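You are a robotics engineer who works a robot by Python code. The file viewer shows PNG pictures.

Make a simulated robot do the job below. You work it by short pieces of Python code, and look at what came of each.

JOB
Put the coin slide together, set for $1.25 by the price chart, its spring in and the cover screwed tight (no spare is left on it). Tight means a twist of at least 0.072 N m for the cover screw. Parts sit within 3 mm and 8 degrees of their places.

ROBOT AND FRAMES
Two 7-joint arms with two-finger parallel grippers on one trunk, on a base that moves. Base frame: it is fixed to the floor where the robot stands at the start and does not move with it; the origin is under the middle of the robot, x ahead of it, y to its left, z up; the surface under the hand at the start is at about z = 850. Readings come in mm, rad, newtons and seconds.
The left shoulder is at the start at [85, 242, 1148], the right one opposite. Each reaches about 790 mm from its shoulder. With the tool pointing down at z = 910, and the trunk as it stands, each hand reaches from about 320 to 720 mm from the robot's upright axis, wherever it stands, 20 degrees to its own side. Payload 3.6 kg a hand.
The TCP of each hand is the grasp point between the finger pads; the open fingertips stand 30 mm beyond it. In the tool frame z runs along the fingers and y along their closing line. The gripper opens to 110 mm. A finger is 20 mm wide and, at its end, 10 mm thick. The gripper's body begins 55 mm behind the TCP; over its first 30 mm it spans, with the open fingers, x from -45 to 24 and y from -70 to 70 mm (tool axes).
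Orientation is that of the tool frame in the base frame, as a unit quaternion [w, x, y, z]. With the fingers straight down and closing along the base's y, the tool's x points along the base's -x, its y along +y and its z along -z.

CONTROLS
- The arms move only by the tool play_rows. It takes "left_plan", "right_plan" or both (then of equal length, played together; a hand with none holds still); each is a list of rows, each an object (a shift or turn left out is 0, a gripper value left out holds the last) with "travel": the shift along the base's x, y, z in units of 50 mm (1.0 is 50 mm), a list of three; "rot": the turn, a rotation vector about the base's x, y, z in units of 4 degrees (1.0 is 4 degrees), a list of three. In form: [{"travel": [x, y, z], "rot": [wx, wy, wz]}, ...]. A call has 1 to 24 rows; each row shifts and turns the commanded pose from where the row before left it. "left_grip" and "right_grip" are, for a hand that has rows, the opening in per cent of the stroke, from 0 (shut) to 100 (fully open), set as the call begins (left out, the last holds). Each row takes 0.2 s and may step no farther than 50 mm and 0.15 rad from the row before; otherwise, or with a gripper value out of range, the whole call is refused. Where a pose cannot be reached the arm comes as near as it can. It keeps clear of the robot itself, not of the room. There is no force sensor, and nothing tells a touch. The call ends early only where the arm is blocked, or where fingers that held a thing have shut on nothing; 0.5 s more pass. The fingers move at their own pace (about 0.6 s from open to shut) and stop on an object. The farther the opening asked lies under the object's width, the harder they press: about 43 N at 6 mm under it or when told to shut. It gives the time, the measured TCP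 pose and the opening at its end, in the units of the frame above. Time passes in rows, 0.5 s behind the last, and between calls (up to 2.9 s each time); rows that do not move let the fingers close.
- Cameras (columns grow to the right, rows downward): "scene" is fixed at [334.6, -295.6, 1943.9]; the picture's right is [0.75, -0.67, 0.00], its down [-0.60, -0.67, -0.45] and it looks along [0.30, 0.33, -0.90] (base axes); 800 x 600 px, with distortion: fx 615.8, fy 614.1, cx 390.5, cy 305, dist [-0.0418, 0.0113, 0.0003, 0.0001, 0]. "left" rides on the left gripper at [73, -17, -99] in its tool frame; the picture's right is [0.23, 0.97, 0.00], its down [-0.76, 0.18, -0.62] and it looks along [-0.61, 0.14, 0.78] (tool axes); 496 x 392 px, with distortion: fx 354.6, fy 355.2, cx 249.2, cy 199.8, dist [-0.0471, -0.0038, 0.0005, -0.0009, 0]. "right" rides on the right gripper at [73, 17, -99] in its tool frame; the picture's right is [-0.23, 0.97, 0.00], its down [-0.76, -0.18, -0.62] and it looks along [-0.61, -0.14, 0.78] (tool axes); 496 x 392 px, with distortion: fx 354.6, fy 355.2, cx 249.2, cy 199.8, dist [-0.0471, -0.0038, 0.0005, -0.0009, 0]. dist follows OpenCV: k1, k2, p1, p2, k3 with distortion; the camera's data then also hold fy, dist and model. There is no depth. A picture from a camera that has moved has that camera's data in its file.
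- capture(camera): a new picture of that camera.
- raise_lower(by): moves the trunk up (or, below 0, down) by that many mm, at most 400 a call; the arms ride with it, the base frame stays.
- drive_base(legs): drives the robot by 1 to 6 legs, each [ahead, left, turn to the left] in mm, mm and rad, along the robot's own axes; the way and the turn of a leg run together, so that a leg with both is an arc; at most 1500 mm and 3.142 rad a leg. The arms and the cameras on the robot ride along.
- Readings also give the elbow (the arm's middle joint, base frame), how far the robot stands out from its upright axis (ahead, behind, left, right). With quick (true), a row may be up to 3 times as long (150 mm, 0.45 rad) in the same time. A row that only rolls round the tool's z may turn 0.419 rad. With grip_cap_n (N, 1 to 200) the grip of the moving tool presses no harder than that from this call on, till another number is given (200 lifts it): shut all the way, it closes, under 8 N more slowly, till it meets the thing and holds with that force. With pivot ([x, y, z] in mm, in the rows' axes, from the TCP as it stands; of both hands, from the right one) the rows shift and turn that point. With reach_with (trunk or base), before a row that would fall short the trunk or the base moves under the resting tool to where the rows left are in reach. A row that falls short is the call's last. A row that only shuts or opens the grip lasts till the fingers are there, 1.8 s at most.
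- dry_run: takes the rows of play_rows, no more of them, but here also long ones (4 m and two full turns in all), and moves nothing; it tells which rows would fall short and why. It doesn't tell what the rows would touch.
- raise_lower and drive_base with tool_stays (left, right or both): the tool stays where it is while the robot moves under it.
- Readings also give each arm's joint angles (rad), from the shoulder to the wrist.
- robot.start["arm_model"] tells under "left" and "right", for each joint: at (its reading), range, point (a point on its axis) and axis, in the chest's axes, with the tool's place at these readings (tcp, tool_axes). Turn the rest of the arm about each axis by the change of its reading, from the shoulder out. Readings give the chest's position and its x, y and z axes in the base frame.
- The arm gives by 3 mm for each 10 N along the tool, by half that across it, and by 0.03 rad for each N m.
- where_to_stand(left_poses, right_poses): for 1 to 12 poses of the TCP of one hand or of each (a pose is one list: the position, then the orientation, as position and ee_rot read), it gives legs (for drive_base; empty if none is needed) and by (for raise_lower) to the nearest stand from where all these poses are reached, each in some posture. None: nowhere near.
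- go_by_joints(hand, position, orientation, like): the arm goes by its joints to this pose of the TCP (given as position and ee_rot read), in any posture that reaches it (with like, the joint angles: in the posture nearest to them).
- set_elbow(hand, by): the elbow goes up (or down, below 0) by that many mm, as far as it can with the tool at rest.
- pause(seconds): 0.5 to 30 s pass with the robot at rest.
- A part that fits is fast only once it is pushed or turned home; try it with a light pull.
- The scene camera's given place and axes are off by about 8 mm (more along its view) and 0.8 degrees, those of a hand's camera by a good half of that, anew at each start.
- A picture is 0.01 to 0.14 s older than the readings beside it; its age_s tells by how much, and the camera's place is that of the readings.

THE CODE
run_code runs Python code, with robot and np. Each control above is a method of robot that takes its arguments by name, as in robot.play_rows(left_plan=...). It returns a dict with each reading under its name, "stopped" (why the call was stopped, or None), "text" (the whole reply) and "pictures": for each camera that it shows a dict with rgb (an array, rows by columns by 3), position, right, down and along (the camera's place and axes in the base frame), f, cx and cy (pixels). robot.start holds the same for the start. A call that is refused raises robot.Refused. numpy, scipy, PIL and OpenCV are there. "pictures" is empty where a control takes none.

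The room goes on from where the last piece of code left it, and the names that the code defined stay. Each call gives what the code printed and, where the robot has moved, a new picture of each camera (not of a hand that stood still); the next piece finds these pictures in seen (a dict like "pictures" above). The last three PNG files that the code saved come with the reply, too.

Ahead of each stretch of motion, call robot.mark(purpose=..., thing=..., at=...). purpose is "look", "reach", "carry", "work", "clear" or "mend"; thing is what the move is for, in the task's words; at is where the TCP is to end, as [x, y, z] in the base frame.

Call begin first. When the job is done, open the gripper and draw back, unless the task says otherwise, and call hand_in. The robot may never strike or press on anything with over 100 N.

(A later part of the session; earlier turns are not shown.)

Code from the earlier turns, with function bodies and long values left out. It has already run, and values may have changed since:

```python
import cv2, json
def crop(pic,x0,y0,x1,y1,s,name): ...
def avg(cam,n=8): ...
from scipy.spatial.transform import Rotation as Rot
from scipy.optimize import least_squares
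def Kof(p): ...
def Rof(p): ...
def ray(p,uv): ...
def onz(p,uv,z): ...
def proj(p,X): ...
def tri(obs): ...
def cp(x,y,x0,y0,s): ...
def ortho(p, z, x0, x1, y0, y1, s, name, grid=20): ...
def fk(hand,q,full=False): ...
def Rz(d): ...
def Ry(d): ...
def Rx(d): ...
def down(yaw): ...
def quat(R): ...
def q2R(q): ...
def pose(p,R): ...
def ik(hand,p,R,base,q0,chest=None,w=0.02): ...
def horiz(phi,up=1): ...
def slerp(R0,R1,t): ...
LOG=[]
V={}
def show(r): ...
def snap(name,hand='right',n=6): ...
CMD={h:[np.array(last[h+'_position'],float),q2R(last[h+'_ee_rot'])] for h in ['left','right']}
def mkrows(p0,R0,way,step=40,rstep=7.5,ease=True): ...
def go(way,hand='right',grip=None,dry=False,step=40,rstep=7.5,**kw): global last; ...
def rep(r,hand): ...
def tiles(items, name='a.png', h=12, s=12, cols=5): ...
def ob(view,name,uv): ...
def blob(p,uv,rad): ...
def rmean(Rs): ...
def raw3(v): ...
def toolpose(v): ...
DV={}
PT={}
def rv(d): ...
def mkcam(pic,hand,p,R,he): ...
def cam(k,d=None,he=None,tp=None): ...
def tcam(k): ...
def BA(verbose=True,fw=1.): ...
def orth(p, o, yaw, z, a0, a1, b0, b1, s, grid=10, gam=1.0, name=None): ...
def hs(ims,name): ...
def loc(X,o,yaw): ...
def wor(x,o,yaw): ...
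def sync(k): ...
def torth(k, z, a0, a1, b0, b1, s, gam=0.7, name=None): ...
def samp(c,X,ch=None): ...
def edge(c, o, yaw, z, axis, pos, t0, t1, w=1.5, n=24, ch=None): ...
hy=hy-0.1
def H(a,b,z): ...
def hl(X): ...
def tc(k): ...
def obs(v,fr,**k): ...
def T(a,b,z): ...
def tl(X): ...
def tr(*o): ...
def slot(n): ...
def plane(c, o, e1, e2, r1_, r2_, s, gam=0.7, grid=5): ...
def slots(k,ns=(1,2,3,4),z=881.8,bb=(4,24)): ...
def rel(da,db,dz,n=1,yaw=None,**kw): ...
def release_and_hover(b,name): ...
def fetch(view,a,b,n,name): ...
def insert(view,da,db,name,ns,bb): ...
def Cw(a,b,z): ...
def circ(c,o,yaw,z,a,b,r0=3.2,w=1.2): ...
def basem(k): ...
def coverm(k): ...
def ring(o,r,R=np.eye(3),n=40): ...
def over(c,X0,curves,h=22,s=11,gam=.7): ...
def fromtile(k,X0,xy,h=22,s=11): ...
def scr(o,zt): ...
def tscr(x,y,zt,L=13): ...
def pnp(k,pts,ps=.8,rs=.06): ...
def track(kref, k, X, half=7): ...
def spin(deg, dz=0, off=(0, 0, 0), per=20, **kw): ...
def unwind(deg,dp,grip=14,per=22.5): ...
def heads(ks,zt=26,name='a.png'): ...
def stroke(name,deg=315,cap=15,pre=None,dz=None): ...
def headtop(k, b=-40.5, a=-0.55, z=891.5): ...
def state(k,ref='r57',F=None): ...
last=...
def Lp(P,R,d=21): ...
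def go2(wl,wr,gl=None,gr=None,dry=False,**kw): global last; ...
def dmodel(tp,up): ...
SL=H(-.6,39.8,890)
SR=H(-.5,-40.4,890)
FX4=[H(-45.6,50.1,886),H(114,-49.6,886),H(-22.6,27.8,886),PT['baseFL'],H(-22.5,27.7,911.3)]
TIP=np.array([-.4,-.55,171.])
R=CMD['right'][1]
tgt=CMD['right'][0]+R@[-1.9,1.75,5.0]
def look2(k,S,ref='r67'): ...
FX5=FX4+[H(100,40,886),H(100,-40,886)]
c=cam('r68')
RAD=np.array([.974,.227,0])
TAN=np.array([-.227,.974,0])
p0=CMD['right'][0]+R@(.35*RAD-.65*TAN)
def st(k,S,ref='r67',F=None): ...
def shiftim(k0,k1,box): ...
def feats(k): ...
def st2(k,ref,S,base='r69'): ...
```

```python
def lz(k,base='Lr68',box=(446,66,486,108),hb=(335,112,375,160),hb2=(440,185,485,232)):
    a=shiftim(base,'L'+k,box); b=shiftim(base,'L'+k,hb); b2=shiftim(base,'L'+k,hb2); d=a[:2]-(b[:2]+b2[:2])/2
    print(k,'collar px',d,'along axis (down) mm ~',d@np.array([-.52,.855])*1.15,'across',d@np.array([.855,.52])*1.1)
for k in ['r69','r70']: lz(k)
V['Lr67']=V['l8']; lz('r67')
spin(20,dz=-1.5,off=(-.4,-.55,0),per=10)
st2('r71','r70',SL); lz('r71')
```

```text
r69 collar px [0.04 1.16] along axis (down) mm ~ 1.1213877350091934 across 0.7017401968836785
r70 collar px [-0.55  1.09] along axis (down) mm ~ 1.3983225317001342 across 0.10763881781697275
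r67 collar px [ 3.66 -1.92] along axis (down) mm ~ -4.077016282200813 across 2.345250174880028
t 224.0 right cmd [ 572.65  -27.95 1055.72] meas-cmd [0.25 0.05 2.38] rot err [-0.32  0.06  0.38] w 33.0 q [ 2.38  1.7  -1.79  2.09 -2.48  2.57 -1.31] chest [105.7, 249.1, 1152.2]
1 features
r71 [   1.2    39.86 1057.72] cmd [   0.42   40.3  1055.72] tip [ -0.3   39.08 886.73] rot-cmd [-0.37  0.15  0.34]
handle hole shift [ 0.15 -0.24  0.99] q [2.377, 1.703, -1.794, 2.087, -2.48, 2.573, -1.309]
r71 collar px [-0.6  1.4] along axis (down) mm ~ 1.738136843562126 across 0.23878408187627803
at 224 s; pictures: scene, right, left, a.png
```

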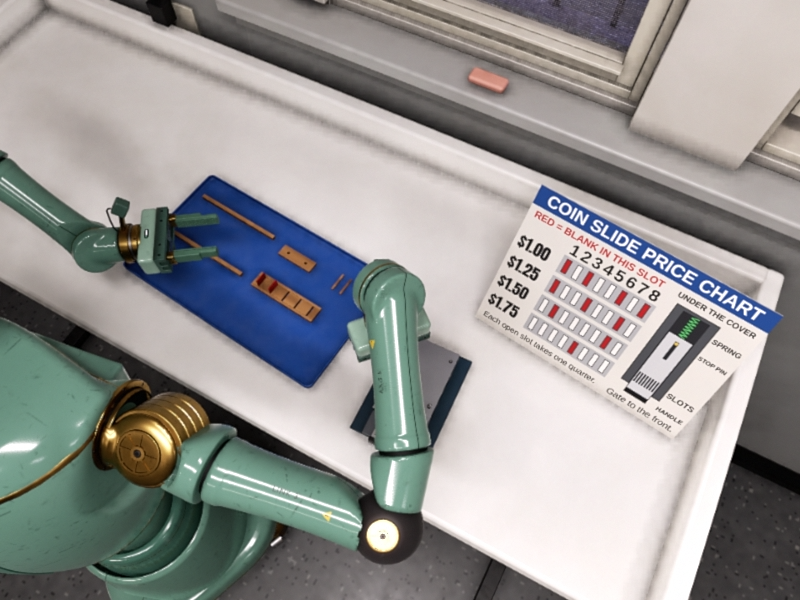

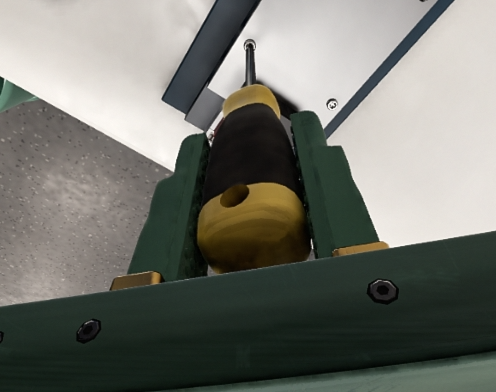

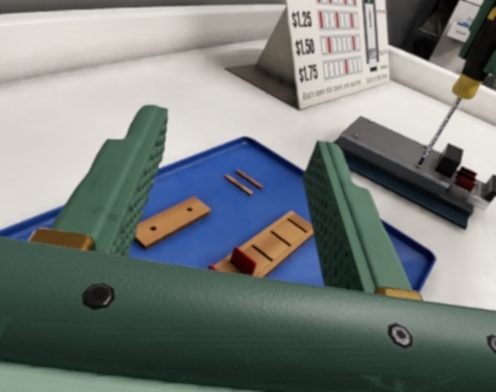

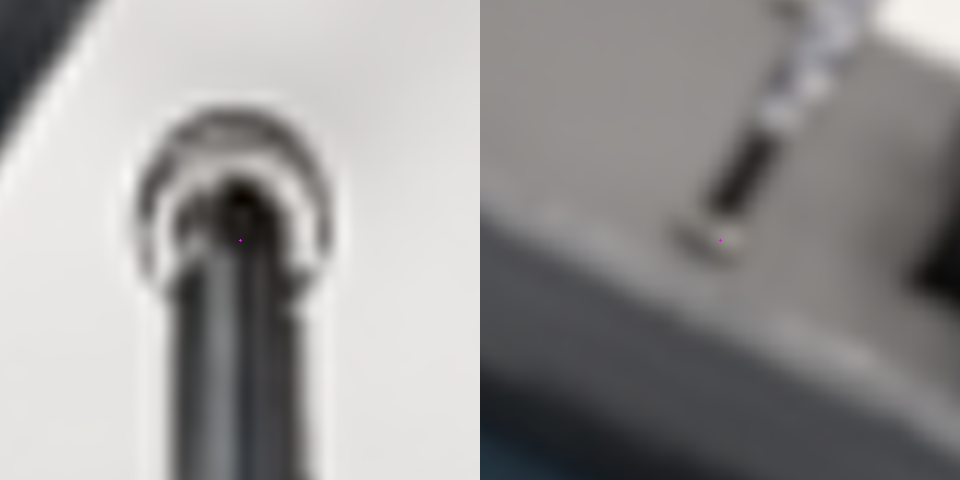

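```python
def ycen(k,box=(440,55,496,115)):
    x0,y0,x1,y1=box; I=V[k]['pic']['rgb'][y0:y1,x0:x1]; w=np.clip((I[...,0]+I[...,1])/2-I[...,2]-25,0,None); w=np.clip(w,0,40)
    Y,X=np.mgrid[y0:y1,x0:x1]; return np.array([(w*X).sum(),(w*Y).sum()])/w.sum(), w.sum()
cl=cam('l8'); Pc=SL+[0,0,110]; Jz=proj(cl,Pc+[0,0,1])-proj(cl,Pc); Ja=proj(cl,H(.4,39.8,1000))-proj(cl,Pc); Jb=proj(cl,H(-.6,40.8,1000))-proj(cl,Pc); print(Jz,Ja,Jb)
def lz(k,base='Lr68',hb=(335,112,375,160),hb2=(440,185,485,232)):
    b=shiftim(base,'L'+k,hb); b2=shiftim(base,'L'+k,hb2); d=ycen('L'+k)[0]-ycen(base)[0]-(b[:2]+b2[:2])/2
    print(k,'bg',b[:2],b2[:2],'collar dz,da',np.linalg.solve(np.c_[Jz,Ja],d))
for k in ['r67','r69','r70','r71']: lz(k)
ims=[]
for k in ['r67','r68','r69','r70','r71']:
    q=dict(cl); q['rgb']=V['L'+k]['pic']['rgb']; ims.append(np.vstack([over(q,Pc,[np.array([Pc])],h=18,s=8),over(q,SL+[0,0,6],[np.array([SL+[0,0,6]])],h=12,s=12)]))
hs(ims,'a.png')
```

```text
[ 0.47 -0.78] [-0.82 -0.35] [-0.05  0.16]
r67 bg [-0.04 -0.36] [-0.06 -0.46] collar dz,da [ 4.95 -2.42]
r69 bg [-0.22 -0.25] [-0.35 -0.5 ] collar dz,da [-3.08 -0.33]
r70 bg [-0.03 -0.39] [-0.12 -0.55] collar dz,da [-3.72  0.05]
r71 bg [-0.28 -0.31] [-0.4  -0.53] collar dz,da [-3.96 -0.46]
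at 224 s; pictures: a.png
```

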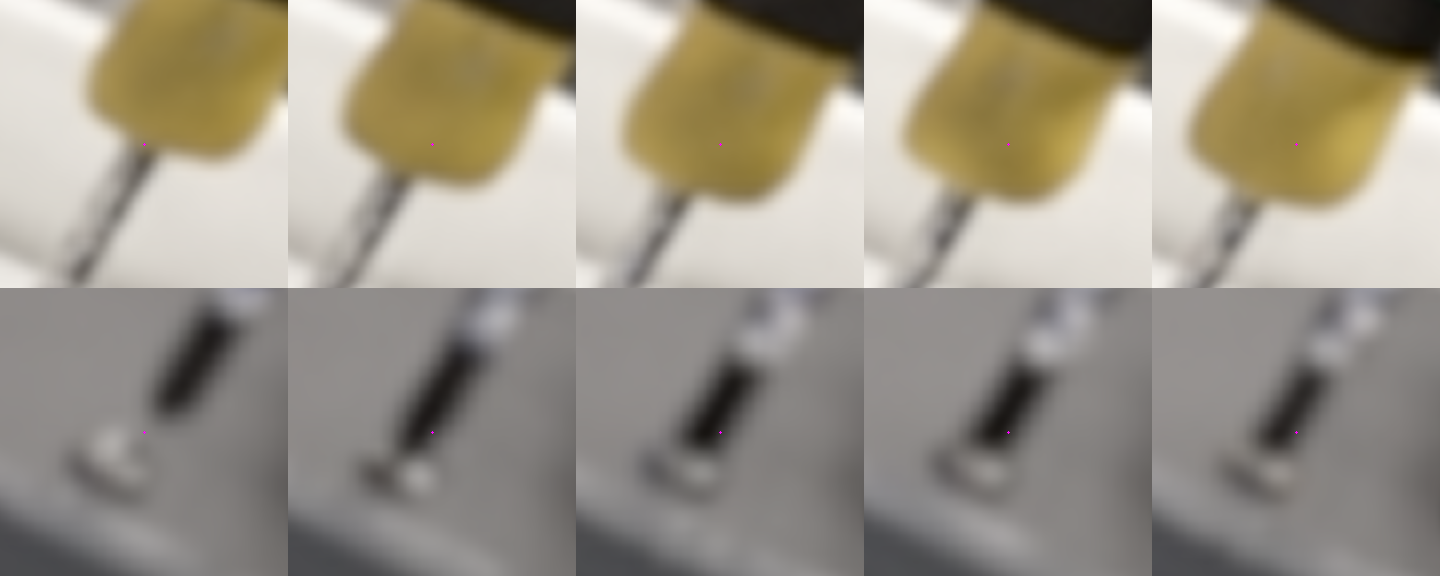

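```python
MASK=np.zeros((392,496),np.uint8)
cv2.fillPoly(MASK,[np.array([(0,300),(105,282),(108,272),(125,268),(153,178),(172,168),(180,132),(208,126),(218,100),(222,86),(240,78),(240,36),(260,36),(260,78),(282,92),(290,108),(318,106),(332,140),(348,142),(380,236),(395,240),(496,224),(496,392),(0,392)])],1)
SEG=[(H(-45.6,50.1,886),H(113.8,50.4,886)),(H(-45.4,-49.9,886),H(114,-49.6,886)),(H(113.8,50.4,886),H(114,-49.6,886)),(PT['baseFL'],PT['baseBL']),(PT['baseFR'],H(124.1,-75.8,855.45)),(PT['baseFL'],H(-90,52,855.45)),(H(-45.6,50.1,886),H(-45.55,30,886))]
from scipy.ndimage import map_coordinates
def epose(k,show=False):
    G=np.sqrt(V[k]['pic']['rgb'].mean(2)/255.); tp=toolpose(V[k]); d=DV.get(k,np.zeros(6)).copy()
    for it,w in enumerate([3.5,2,1.5]):
        c=cam(k,d,None,tp); XS=[];UV=[];N=[];ID=[]
        for j,(A,B) in enumerate(SEG):
            L=np.linalg.norm(B-A)
            for s in np.arange(3,L-3,1.5):
                X=A+(B-A)*s/L; uv=proj(c,X)
                if not(5<uv[0]<490 and 5<uv[1]<386) or MASK[int(uv[1]),int(uv[0])]: continue
                t=proj(c,X+(B-A)/L)-uv; t/=np.linalg.norm(t); n=np.array([-t[1],t[0]]); ss=np.arange(-w-.5,w+.51,.1)
                pr=map_coordinates(G,[uv[1]+ss*n[1],uv[0]+ss*n[0]],order=1); g=np.abs(pr[10:]-pr[:-10]); i=g.argmax()
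                if g[i]<.05 or i==0 or i==len(g)-1: continue
                ww=np.clip(g-.6*g[i],0,None); XS.append(X); UV.append(uv+n*(ww*ss[5:-5]).sum()/ww.sum()); N.append(n); ID.append(j)
        XS,UV,N,ID=map(np.array,(XS,UV,N,ID))
        f=lambda x:np.r_[(((proj(cam(k,x[:6],None,tp),XS)-UV)*N).sum(1)+x[6:][ID])/.5,x[:6]/([.8]*3+[.1,.1,.3]),x[6:]/.3]
        r=least_squares(f,np.r_[d,np.zeros(len(SEG))],loss='soft_l1'); d=r.x[:6]
    DV[k]=d; c=cam(k); pc,Rc=V[k]['cmd']
    print(k,'n',np.bincount(ID,minlength=7),'rms %.2f'%(r.fun[:len(ID)].std()*.5),'tool-cmd',Rz(-hy)@(c['tp']-pc),'rot-cmd',np.degrees(Rot.from_matrix(c['tR']@Rc.T).as_rotvec()),'d',d[3:])
for k in ['r67','r68','r69','r70','r71']: epose(k)
```

```text
r67 n [68 45 46 31 49 11 10] rms 0.17 tool-cmd [-0.86  1.98 -0.32] rot-cmd [-0.17  0.02 -0.19] d [-0.08 -0.06 -0.15]
r68 n [67 44 52 29 47 11 10] rms 0.16 tool-cmd [ 0.5  -0.66 -1.51] rot-cmd [-0.19  0.03 -0.16] d [-0.03 -0.12 -0.03]
r69 n [67 44 49 29 48 11 10] rms 0.17 tool-cmd [-0.2  -0.19  1.88] rot-cmd [-0.57 -0.24 -0.24] d [-0.03 -0.02 -0.19]
r70 n [48 65 17 50 75 11 10] rms 0.14 tool-cmd [ 0.14 -1.31 -0.07] rot-cmd [-0.45  0.28 -0.04] d [-0.08 -0.02 -0.24]
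r71 n [45 74  0 60 91 11  6] rms 0.11 tool-cmd [-0.08 -0.54  2.13] rot-cmd [-0.44  0.13  0.1 ] d [-0.07 -0.02 -0.24]
at 224 s; pictures: none, as the robot has not moved
```

```python
def step(k,deg,S,dz=0,base='r69',lb='Lr68',per=12):
    spin(deg,dz=dz,off=(-.4,-.55,0),per=per); look2(k,S); epose(k); lz(k,lb); print('hole',shiftim(base,k,(214,178,256,214)),'q',last['right_joint angles'])
step('r72',20,SL)
```

```text
t 224.8 right cmd [ 572.67  -28.18 1055.72] meas-cmd [ 0.23 -1.12  2.68] rot err [0.06 0.15 0.8 ] w 33.0 q [ 2.38  1.71 -1.79  2.09 -2.48  2.57 -0.97] chest [105.9, 248.9, 1152.2]
r72 n [39 63  0 67 83  9  0] rms 0.12 tool-cmd [-0.21 -1.23  2.42] rot-cmd [-0.1   0.2   0.76] d [-0.06 -0.03 -0.04]
r72 bg [-0.2  -0.31] [-0.37 -0.55] collar dz,da [-3.77 -0.89]
hole [ 0.03 -0.3   0.99] q [2.381, 1.707, -1.794, 2.086, -2.478, 2.574, -0.974]
at 225 s; pictures: scene, right, left, a.png
```

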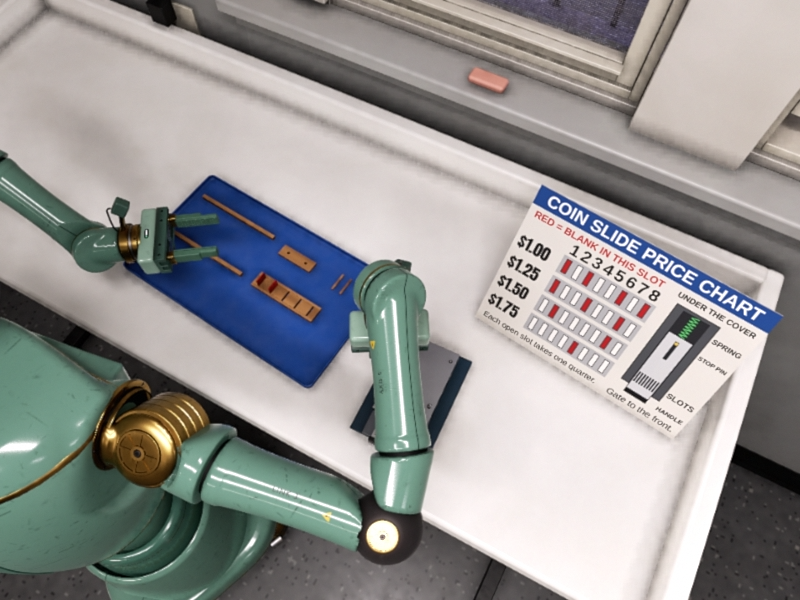

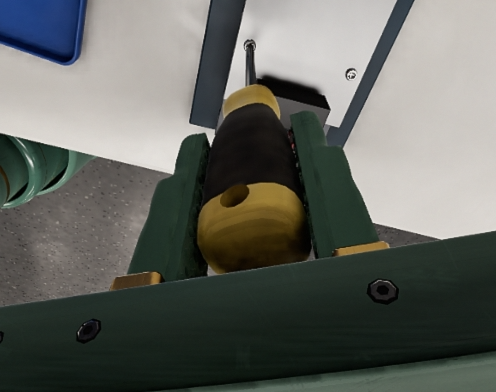

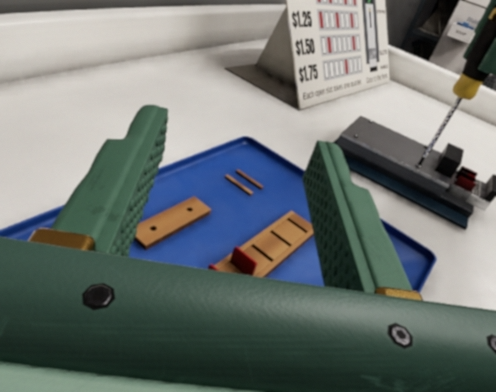

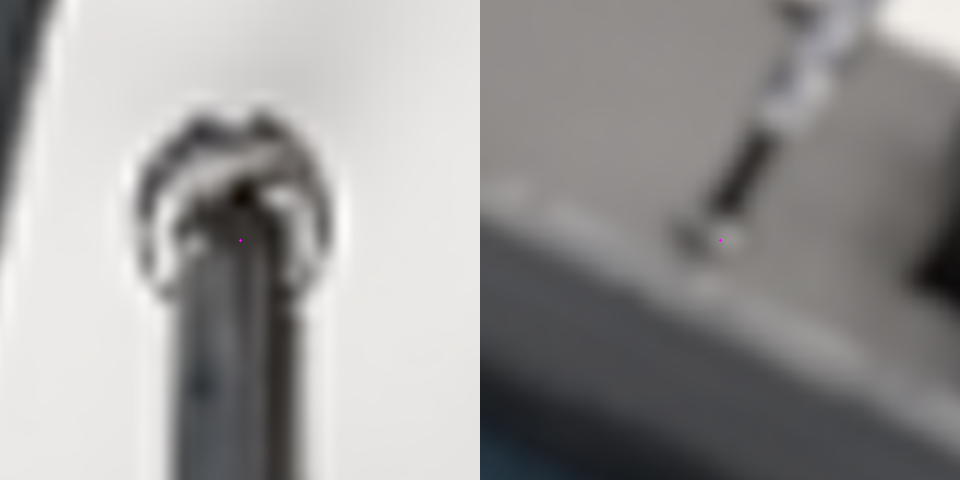

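```python
prev=None
for r in LOG:
    h,pc,Rc=r['cmd']
    if h!='right': continue
    q=r['right_ee_rot']; Rm=Rot.from_quat([q[1],q[2],q[3],q[0]]).as_matrix(); e=np.degrees(Rot.from_matrix(Rm@Rc.T).as_rotvec())
    dy=0 if prev is None else np.degrees(Rot.from_matrix(Rc@prev.T).as_rotvec())[2]; prev=Rc
    if r['time_s']>120: print('%.1f'%r['time_s'],'dyaw %6.1f'%dy,'err',e,'w',r['right_gripper_width'],'j7',r['right_joint angles'][6])
```

```text
Traceback (most recent call last):
  File "code96", line 3, in <module>
    h,pc,Rc=r['cmd']
            ~^^^^^^^
KeyError: 'cmd'
at 225 s; pictures: none, as the robot has not moved
```

```python
prev=None
for r in LOG:
    if 'cmd' not in r: continue
    h,pc,Rc=r['cmd']
    if h!='right': continue
    q=r['right_ee_rot']; Rm=Rot.from_quat([q[1],q[2],q[3],q[0]]).as_matrix(); e=np.degrees(Rot.from_matrix(Rm@Rc.T).as_rotvec())
    dy=0 if prev is None else np.degrees(Rot.from_matrix(Rc@prev.T).as_rotvec())[2]; prev=Rc
    if r['time_s']>100: print('%.1f'%r['time_s'],'dyaw %6.1f'%dy,'err',e,'w',r['right_gripper_width'],'j7',r['right_joint angles'][6])
```

```text
101.2 dyaw   45.0 err [ 0.06  0.11 -0.35] w 8.1 j7 2.642
102.0 dyaw    0.0 err [-0.22 -0.19  0.23] w 13.8 j7 2.639
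105.4 dyaw  -45.0 err [-0.08 -0.24  0.58] w 13.8 j7 -2.709
106.1 dyaw    0.0 err [-0.15  0.01  0.01] w 8.0 j7 -2.698
109.6 dyaw   45.0 err [ 0.23 -0.09 -0.24] w 8.5 j7 2.639
110.3 dyaw    0.0 err [ 0.25 -0.21  0.23] w 14.6 j7 2.63
112.4 dyaw  157.5 err [-0.14  0.31  0.18] w 14.6 j7 0.002
114.2 dyaw  157.5 err [-0.08 -0.24  0.46] w 14.6 j7 -2.707
114.9 dyaw    0.0 err [-0.15  0.01 -0.12] w 7.8 j7 -2.7
118.3 dyaw   45.0 err [-0.16  0.06 -0.02] w 8.1 j7 2.635
118.9 dyaw    0.0 err [-0.16  0.06 -0.02] w 14.2 j7 2.637
122.3 dyaw  -45.0 err [ 0.08 -0.03  0.46] w 14.2 j7 -2.71
123.0 dyaw    0.0 err [-0.15  0.01  0.13] w 8.7 j7 -2.7
126.6 dyaw   45.0 err [-0.13 -0.06 -0.02] w 7.7 j7 2.656
127.3 dyaw    0.0 err [-0.16  0.06  0.34] w 13.8 j7 2.648
130.5 dyaw  -45.0 err [ 0.06 -0.14  0.35] w 13.8 j7 -2.7
131.2 dyaw    0.0 err [-0.04 -0.01  0.35] w 7.7 j7 -2.704
132.7 dyaw -105.0 err [-0.11  0.29 -0.07] w 7.7 j7 -0.89
134.6 dyaw -170.0 err [-0.08 -0.3  -0.  ] w 7.6 j7 1.986
135.4 dyaw  -40.0 err [-0.17 -0.42  0.12] w 7.8 j7 2.649
136.0 dyaw    0.0 err [ 0.25 -0.21 -0.02] w 17.3 j7 2.648
140.8 dyaw  155.2 err [0.23 0.   0.23] w 17.3 j7 1.025
141.5 dyaw    0.0 err [ 0.23  0.11 -0.23] w 17.3 j7 1.045
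142.3 dyaw    0.0 err [ 0.23  0.11 -0.23] w 7.8 j7 1.044
147.4 dyaw  172.0 err [0.01 0.11 0.09] w 7.8 j7 -2.751
148.7 dyaw   -0.2 err [-0.08 -0.04  0.21] w 7.8 j7 -2.71
152.4 dyaw   45.0 err [-0.27 -0.11 -0.15] w 7.9 j7 2.779
152.8 dyaw    0.0 err [-0.27 -0.11 -0.04] w 7.9 j7 2.775
153.4 dyaw    0.0 err [-0.27 -0.11 -0.04] w 13.9 j7 2.775
156.7 dyaw  -45.0 err [-0.08 -0.04  0.33] w 13.9 j7 -2.632
157.5 dyaw    0.0 err [-0.08 -0.04  0.21] w 8.1 j7 -2.635
161.4 dyaw   45.0 err [-0.09  0.07 -0.15] w 7.8 j7 2.775
162.6 dyaw    0.0 err [-0.2   0.03 -0.04] w 13.6 j7 2.77
165.8 dyaw  -45.0 err [ 0.03 -0.16  0.33] w 13.6 j7 -2.635
166.6 dyaw    0.0 err [ 0.03 -0.16  0.33] w 7.9 j7 -2.634
170.1 dyaw   45.0 err [ 0.06 -0.01 -0.29] w 7.9 j7 2.786
170.7 dyaw    0.0 err [-0.02 -0.15  0.32] w 14.0 j7 2.779
174.0 dyaw  -45.0 err [0.04 0.07 0.21] w 14.0 j7 -2.632
174.8 dyaw    0.0 err [0.04 0.07 0.21] w 7.8 j7 -2.632
178.8 dyaw   45.0 err [-0.34  0.1   0.07] w 7.8 j7 2.763
180.2 dyaw    0.0 err [-0.34  0.1   0.07] w 13.7 j7 2.759
183.5 dyaw  -45.0 err [0.04 0.07 0.56] w 13.7 j7 -2.634
184.7 dyaw    0.0 err [-0.05  0.31  0.33] w 7.8 j7 -2.637
188.4 dyaw   45.0 err [-0.12  0.18 -0.4 ] w 7.8 j7 2.779
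189.5 dyaw    0.0 err [ 0.09 -0.11  0.32] w 13.7 j7 2.765
192.9 dyaw  -45.0 err [-0.19 -0.03  0.21] w 13.7 j7 -2.635
193.7 dyaw    0.0 err [-0.2  -0.14  0.21] w 8.3 j7 -2.628
197.0 dyaw   75.0 err [-0.14 -0.1  -0.18] w 8.3 j7 2.274
198.0 dyaw  -30.0 err [-0.16 -0.08 -0.15] w 8.0 j7 2.777
198.6 dyaw    0.0 err [-0.05 -0.04 -0.04] w 17.2 j7 2.772
213.2 dyaw  108.2 err [-0.14 -0.07  0.2 ] w 54.0 j7 1.67
214.3 dyaw    0.0 err [ 0.06  0.15 -0.38] w 54.0 j7 1.838
214.8 dyaw    0.0 err [ 0.06  0.15 -0.28] w 33.0 j7 1.834
220.5 dyaw  144.0 err [-0.09  0.07 -0.04] w 33.0 j7 -2.044
221.4 dyaw    0.0 err [-0.12  0.23 -0.04] w 33.0 j7 -2.011
222.2 dyaw    0.0 err [-0.55 -0.17 -0.04] w 33.0 j7 -1.997
223.1 dyaw  -20.0 err [-0.4   0.25  0.19] w 33.0 j7 -1.658
224.0 dyaw  -20.0 err [-0.32  0.06  0.38] w 33.0 j7 -1.309
224.8 dyaw  -20.0 err [0.06 0.15 0.8 ] w 33.0 j7 -0.974
at 225 s; pictures: none, as the robot has not moved
```

```python
step('r73',7,SL,per=3.5)
```

```text
t 225.5 right cmd [ 572.66  -28.26 1055.72] meas-cmd [ 0.14 -0.84  2.68] rot err [-0.12  0.32  0.82] w 33.0 q [ 2.38  1.71 -1.8   2.09 -2.48  2.57 -0.85] chest [105.9, 248.9, 1152.2]
r73 n [36 55  0 69 84  0  0] rms 0.13 tool-cmd [-0.28 -0.98  2.12] rot-cmd [-0.19  0.24  1.  ] d [-0.04 -0.07  0.12]
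r73 bg [-0.24 -0.26] [-0.36 -0.53] collar dz,da [-3.84 -0.98]
hole [-0.   -0.27  0.99] q [2.382, 1.707, -1.798, 2.087, -2.478, 2.574, -0.853]
at 226 s; pictures: scene, right, left, a.png
```

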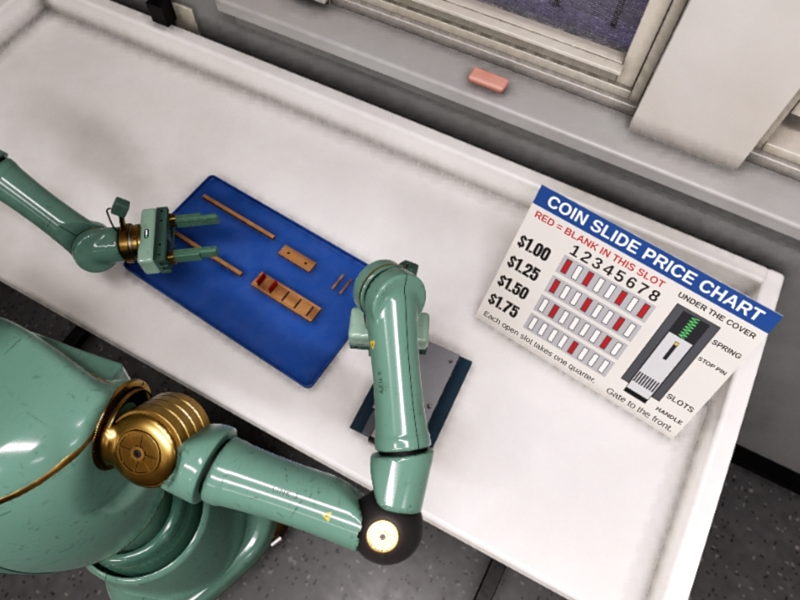

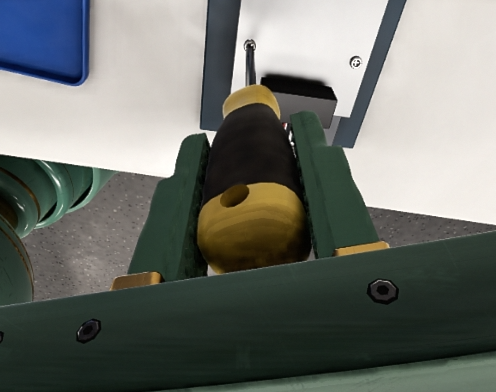

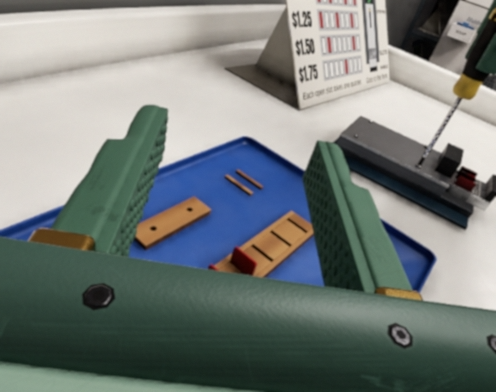

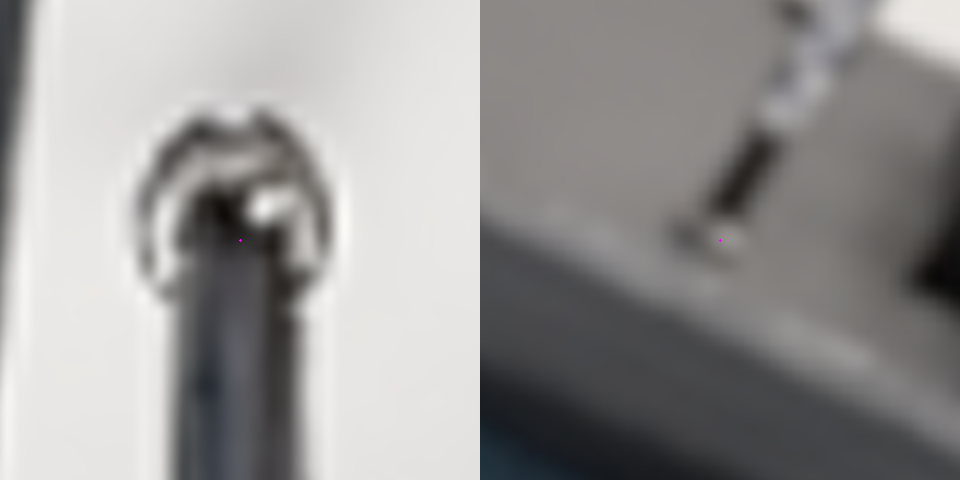

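```python
step('r74',20,SL,per=10)
```

```text
t 226.4 right cmd [ 572.57  -28.48 1055.72] meas-cmd [-0.37 -1.12  2.28] rot err [-0.18  0.32  1.32] w 33.0 q [ 2.39  1.71 -1.8   2.09 -2.48  2.58 -0.51] chest [105.9, 248.9, 1152.2]
r74 n [30 34  0 48 57  0  0] rms 0.14 tool-cmd [-0.09 -0.51  2.15] rot-cmd [-0.25  0.29  1.09] d [-0.05 -0.02 -0.18]
r74 bg [-0.27 -0.27] [-0.41 -0.55] collar dz,da [-4.16 -1.07]
hole [ 0.06 -0.41  0.99] q [2.388, 1.705, -1.803, 2.087, -2.48, 2.576, -0.51]
at 226 s; pictures: scene, right, a.png
```

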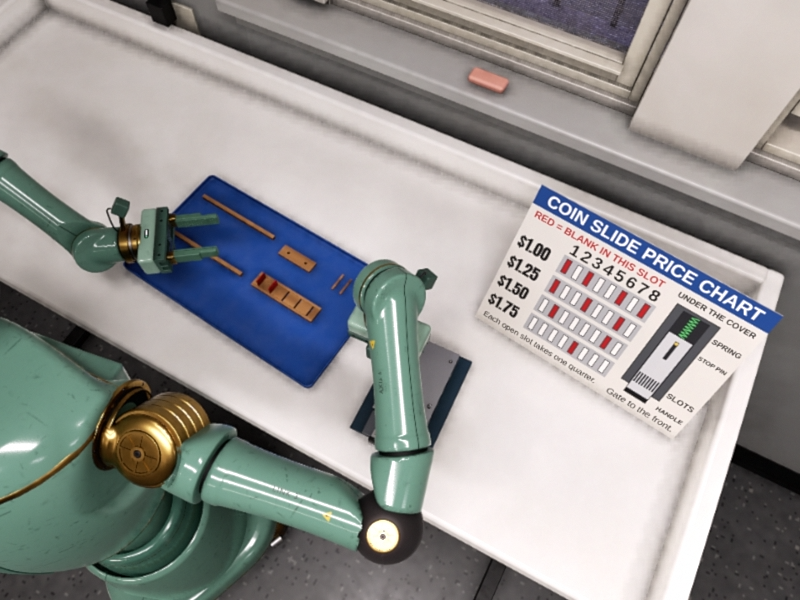

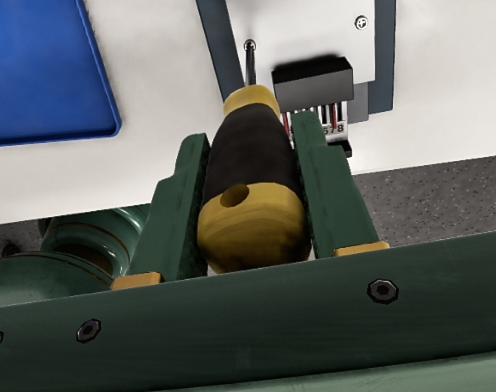

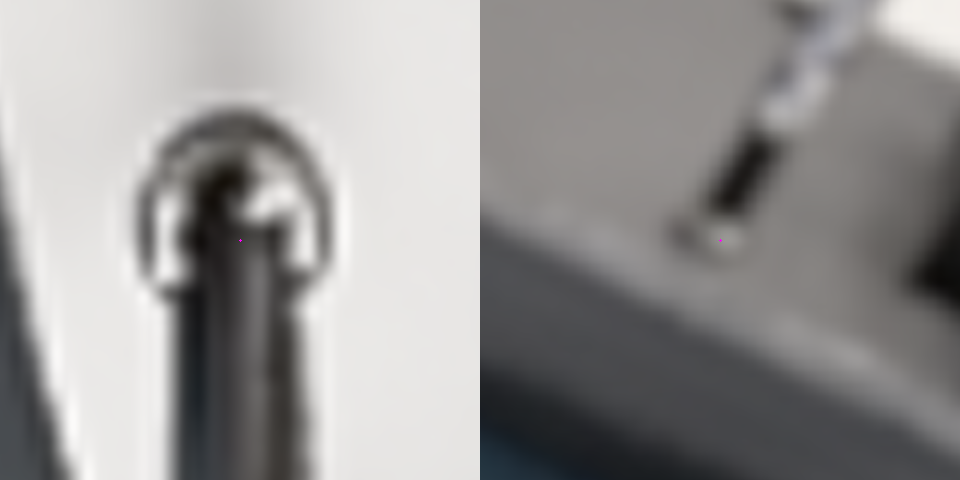

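```python
tgt=CMD['right'][0]+[0,0,12]
robot.mark(purpose='clear',thing='left cover screw',at=[float(x) for x in tgt])
go([(tgt,None,2)]); look2('r75',SL); epose('r75'); lz('r75'); print('hole',shiftim('r69','r75',(214,178,256,214)),shiftim('r74','r75',(214,178,256,214)),'q',last['right_joint angles'])
```

```text
t 227.3 right cmd [ 572.57  -28.48 1067.72] meas-cmd [ 1.63 -0.82 -7.22] rot err [0.23 0.63 0.6 ] w 33.0 q [ 2.38  1.71 -1.78  2.08 -2.48  2.6  -0.52] chest [107.9, 247.6, 1153.8]
r75 n [29 33  0  1 56  0  0] rms 0.18 tool-cmd [ 0.44 -1.99 -6.58] rot-cmd [0.15 0.63 0.42] d [-0.04 -0.04 -0.17]
r75 bg [ 0.33 -0.84] [ 1.04 -0.44] collar dz,da [-1.78 -0.94]
hole [ 0.03 -0.39  0.99] [-0.04 -0.02  1.  ] q [2.379, 1.705, -1.782, 2.079, -2.485, 2.597, -0.518]
at 227 s; pictures: scene, left, a.png
```

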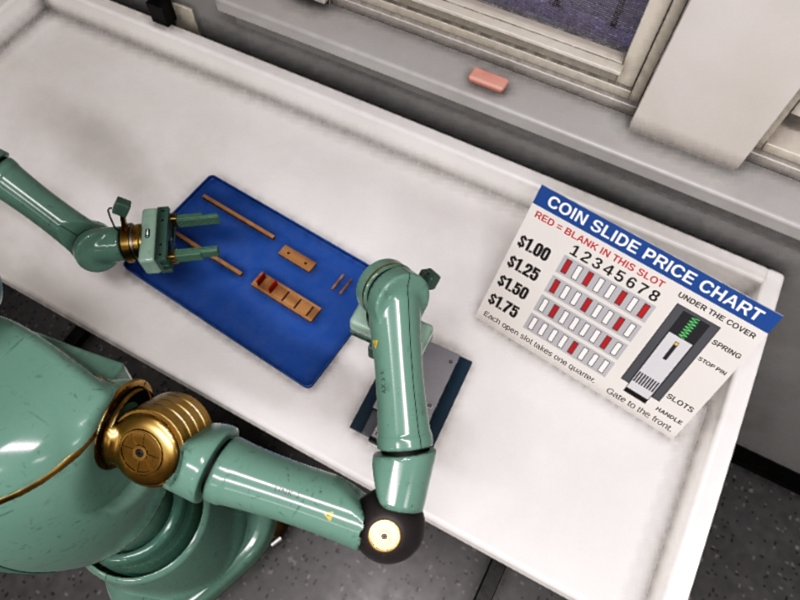

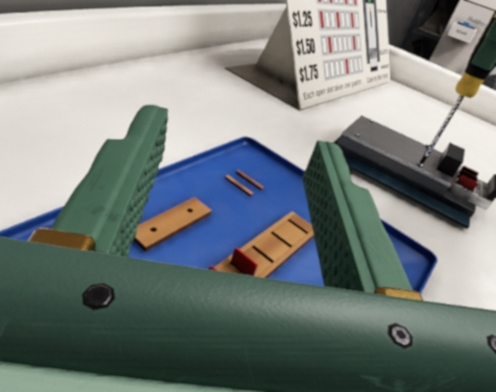

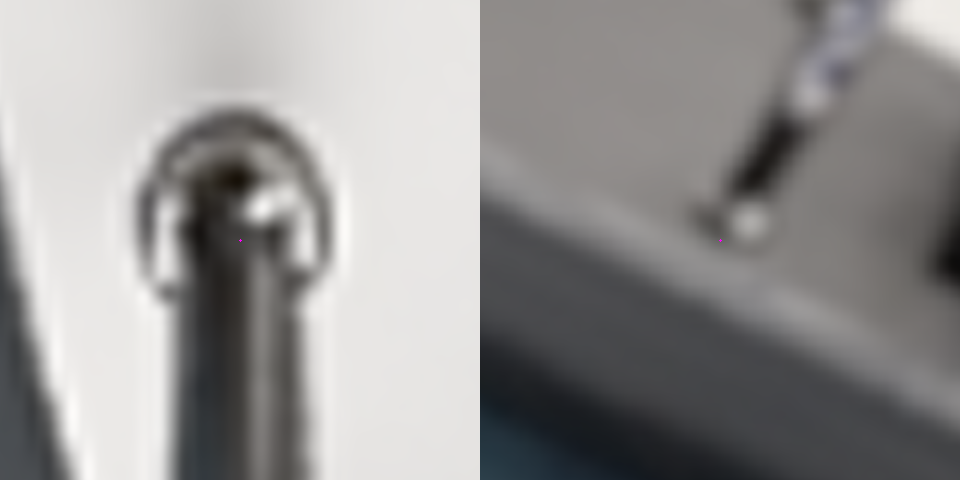

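```python
tgt=CMD['right'][0]-[0,0,9.7]
robot.mark(purpose='mend',thing='left cover screw',at=[float(x) for x in tgt])
R=CMD['right'][1]
go([(tgt,None,4),(tgt,Rz(3)@R,2)]); look2('r76',SL); epose('r76'); lz('r76'); print('hole',shiftim('r74','r76',(214,178,256,214)),'q',last['right_joint angles'])
```

```text
t 228.8 right cmd [ 572.57  -28.48 1058.02] meas-cmd [-0.57  0.28 -0.42] rot err [0.06 0.25 0.07] w 33.0 q [ 2.37  1.71 -1.78  2.09 -2.47  2.57 -0.53] chest [106.1, 248.9, 1153.3]
r76 n [30 36  0 47 59  0  0] rms 0.15 tool-cmd [-0.29 -0.73  0.29] rot-cmd [-0.06  0.15 -0.5 ] d [-0.09 -0.04 -0.53]
r76 bg [-0.2  -0.43] [-0.26 -0.53] collar dz,da [-3.94 -1.31]
hole [-0.07 -0.21  1.  ] q [2.367, 1.709, -1.78, 2.089, -2.47, 2.566, -0.534]
at 229 s; pictures: scene, left, a.png
```

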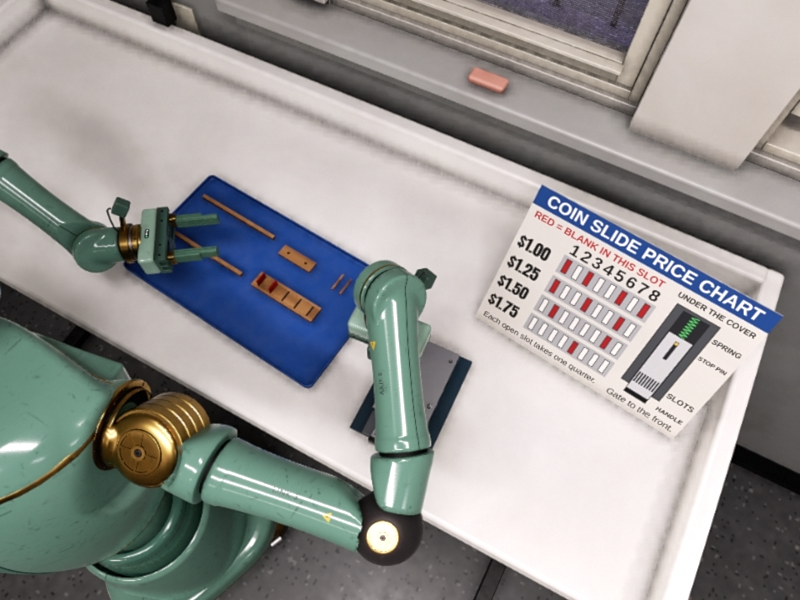

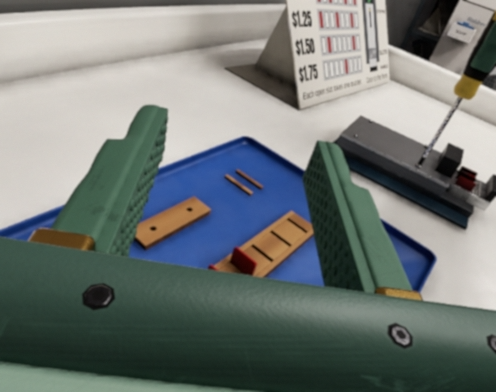

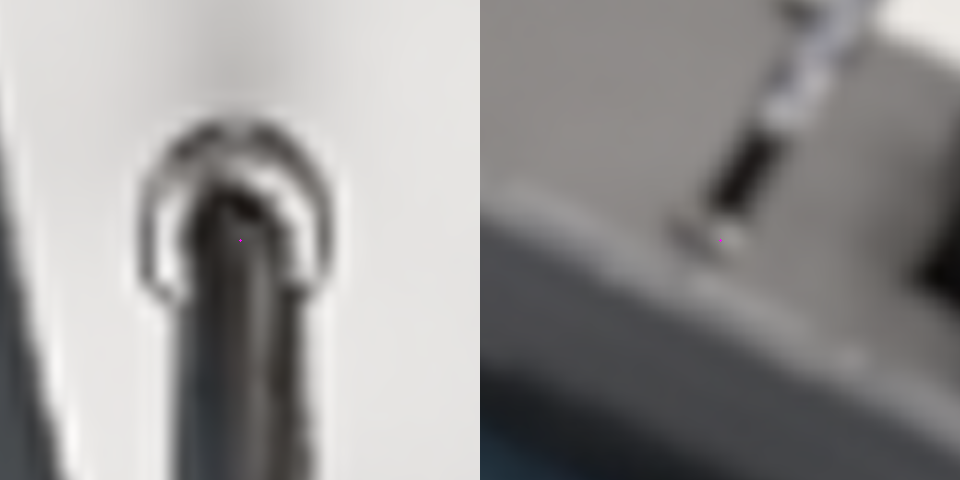

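```python
tgt=CMD['right'][0]+[0,0,4]
robot.mark(purpose='clear',thing='left cover screw',at=[float(x) for x in tgt])
go([(tgt,None,2)]); look2('r77',SL); epose('r77'); lz('r77'); print('hole',shiftim('r76','r77',(214,178,256,214)),'q',last['right_joint angles'])
```

```text
t 229.5 right cmd [ 572.57  -28.48 1062.02] meas-cmd [-0.17 -0.42 -0.52] rot err [ 0.25 -0.06  0.18] w 33.0 q [ 2.37  1.71 -1.77  2.09 -2.47  2.58 -0.54] chest [106.5, 249.1, 1153.3]
r77 n [27 37  0 47 60  0  0] rms 0.14 tool-cmd [ 0.06 -0.41 -0.26] rot-cmd [ 0.24 -0.13  0.  ] d [-0.06 -0.02 -0.17]
r77 bg [ 0.09 -0.31] [ 0.05 -0.43] collar dz,da [-0.2  -0.66]
hole [0.03 0.02 1.  ] q [2.367, 1.709, -1.766, 2.089, -2.471, 2.576, -0.543]
at 230 s; pictures: scene, right, left, a.png
```

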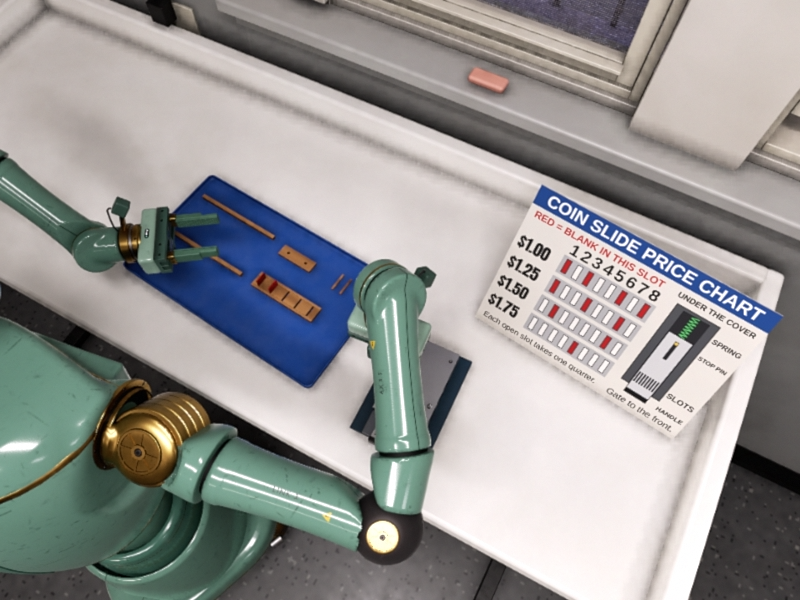

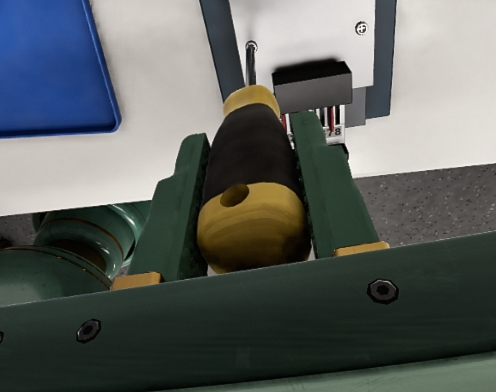

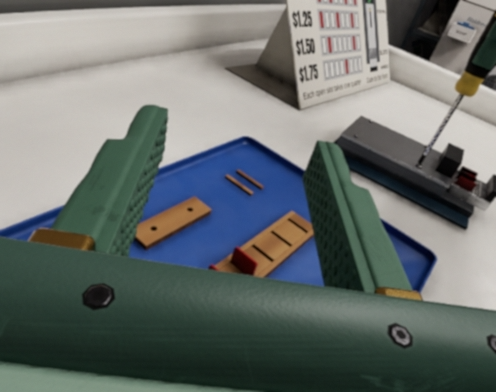

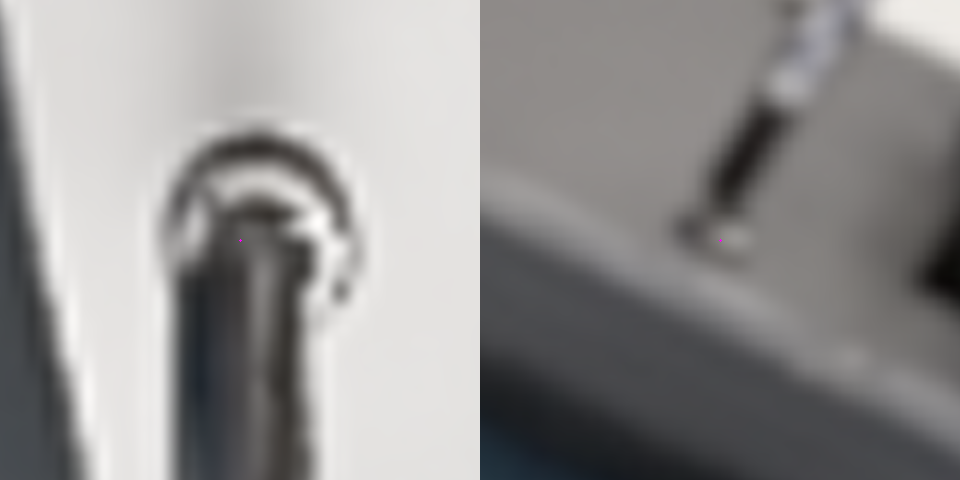

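```python
ims=[orth(cam('r67'),SL,0,889,-8,8,-8,8,15,grid=0)]
for k in ['r71','r72','r73','r74','r77']:
    ims.append(orth(cam(k),SR,0,889,-8,8,-8,8,15,grid=0))
m=np.mean(ims[1:],0).astype(np.uint8)
hs(ims,'a.png'); hs([cv2.resize(m,None,fx=2,fy=2)],'b.png')
print(hl(cam('r77')['tp']),hl(CMD['right'][0]))
go([(CMD['right'][0]+[0,0,10],None,1),(H(.4,-40.4,1072),None,3),(H(.4,-40.4,1055),None,1),(H(.4,-40.4,1055),Rz(-110)@CMD['right'][1],14)],dry=True)
```

```text
[   0.2    39.42 1061.76] [   0.14   39.83 1062.02]
19 every row is in reach
at 230 s; pictures: scene, a.png, b.png
```

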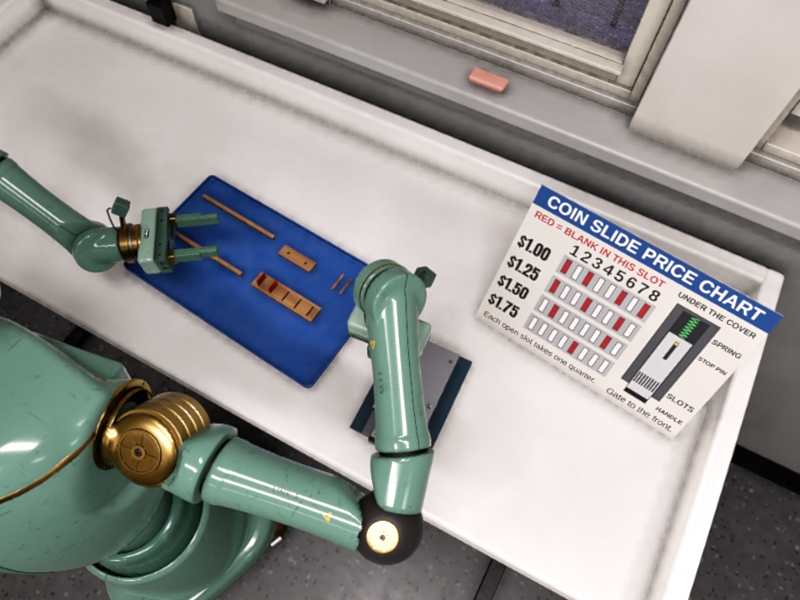

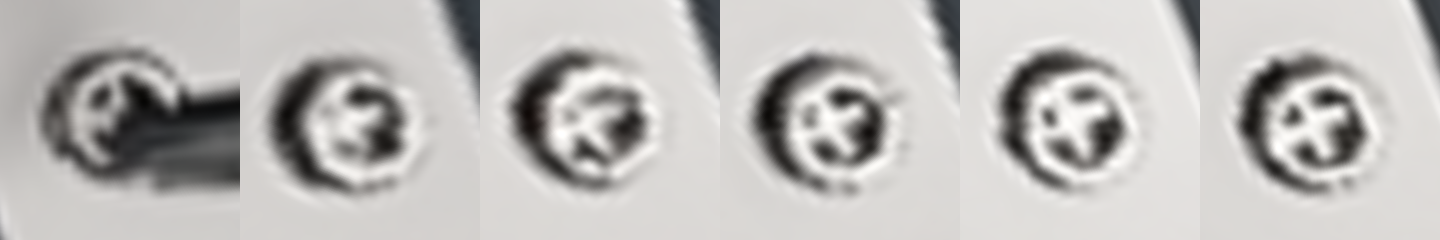

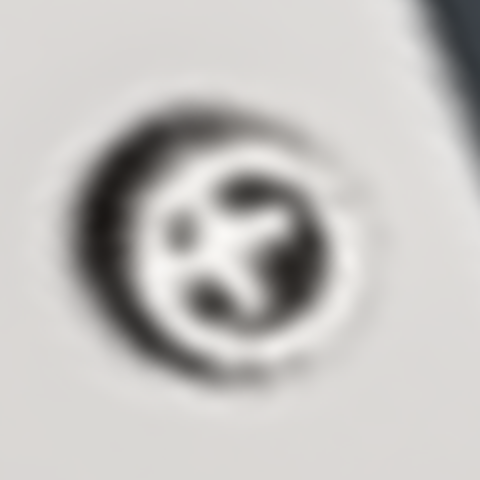

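```python
tgt=H(.3,-40.4,1064)
robot.mark(purpose='reach',thing='right cover screw',at=[float(x) for x in H(.3,-40.4,1058)])
go([(H(.2,34,1071),None,1),(H(.3,-32,1071),None,2),(tgt,None,2)])
look2('r78',SR); epose('r78'); c=cam('r78'); print(hl(c['tp']+c['tR']@TIP))
for k in ['r71','r72','r73','r74','r76','r77']:
    c_=cam(k); print(k,hl(c_['tp']+c_['tR']@TIP))
```

```text
t 230.9 right cmd [ 602.99 -102.72 1064.  ] meas-cmd [-0.39 -1.98 -0.4 ] rot err [ 0.25 -0.06  0.18] w 33.0 q [ 1.93  1.78 -1.37  1.87 -2.48  2.51 -0.81] chest [107.9, 248.8, 1152.0]
r78 n [58 38  0 87 57 11  8] rms 0.16 tool-cmd [-0.9  -1.03 -0.43] rot-cmd [ 0.23 -0.09 -0.03] d [-0.05 -0.01 -0.21]
[ -0.51 -40.36 892.58]
r71 [ -1.21  38.79 886.87]
r72 [ -1.15  39.1  887.15]
r73 [ -1.43  39.14 886.84]
r74 [ -1.45  39.5  886.86]
r76 [ -1.06  39.65 887.3 ]
r77 [  0.41  40.47 890.76]
at 231 s; pictures: scene, right, left, a.png
```

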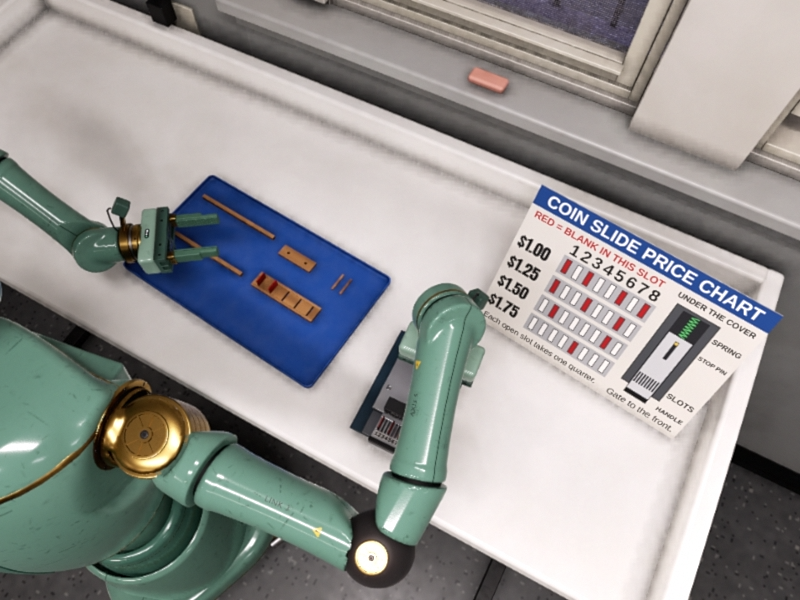

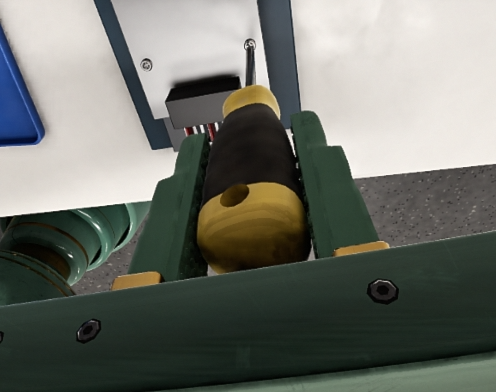

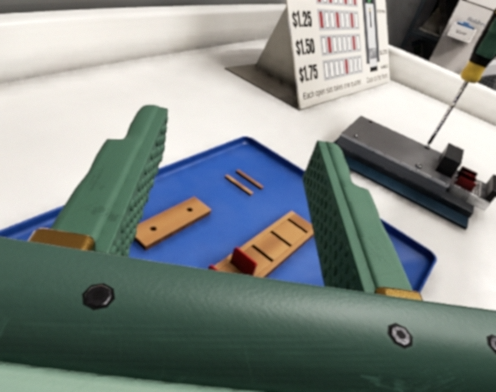

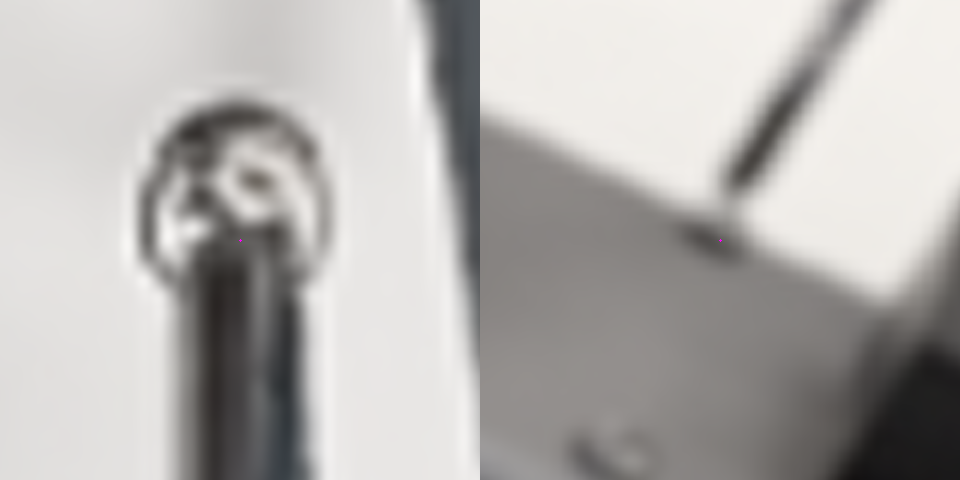

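```python
R=CMD['right'][1]
p0=CMD['right'][0]+R@(-.9*RAD)
go([(p0-[0,0,2],None,1),(p0-[0,0,8],None,2)])
look2('r79',SR); epose('r79'); c=cam('r79'); print(hl(c['tp']+c['tR']@TIP))
Pc=SR+[0,0,110]; Jz=proj(cl,Pc+[0,0,1])-proj(cl,Pc); Ja=proj(cl,H(.5,-40.4,1000))-proj(cl,Pc)
_y=ycen
def ycen(k): return _y(k,(445,50,496,100))
lz('r79','Lr78')
```

```text
t 231.9 right cmd [ 602.11 -102.91 1056.  ] meas-cmd [ 0.19 -1.09  3.2 ] rot err [ 0.14 -0.09  0.07] w 33.0 q [ 1.85  1.79 -1.32  1.88 -2.42  2.44 -0.75] chest [106.6, 249.1, 1152.1]
r79 n [58 38  0 88 56 11  8] rms 0.15 tool-cmd [-0.38 -0.8   3.18] rot-cmd [ 0.12 -0.16 -0.15] d [-0.04 -0.03 -0.18]
[ -0.81 -40.37 888.18]
r79 bg [-0.16  0.16] [-0.26 -0.18] collar dz,da [-4.74 -0.6 ]
at 232 s; pictures: scene, right, left, a.png
```

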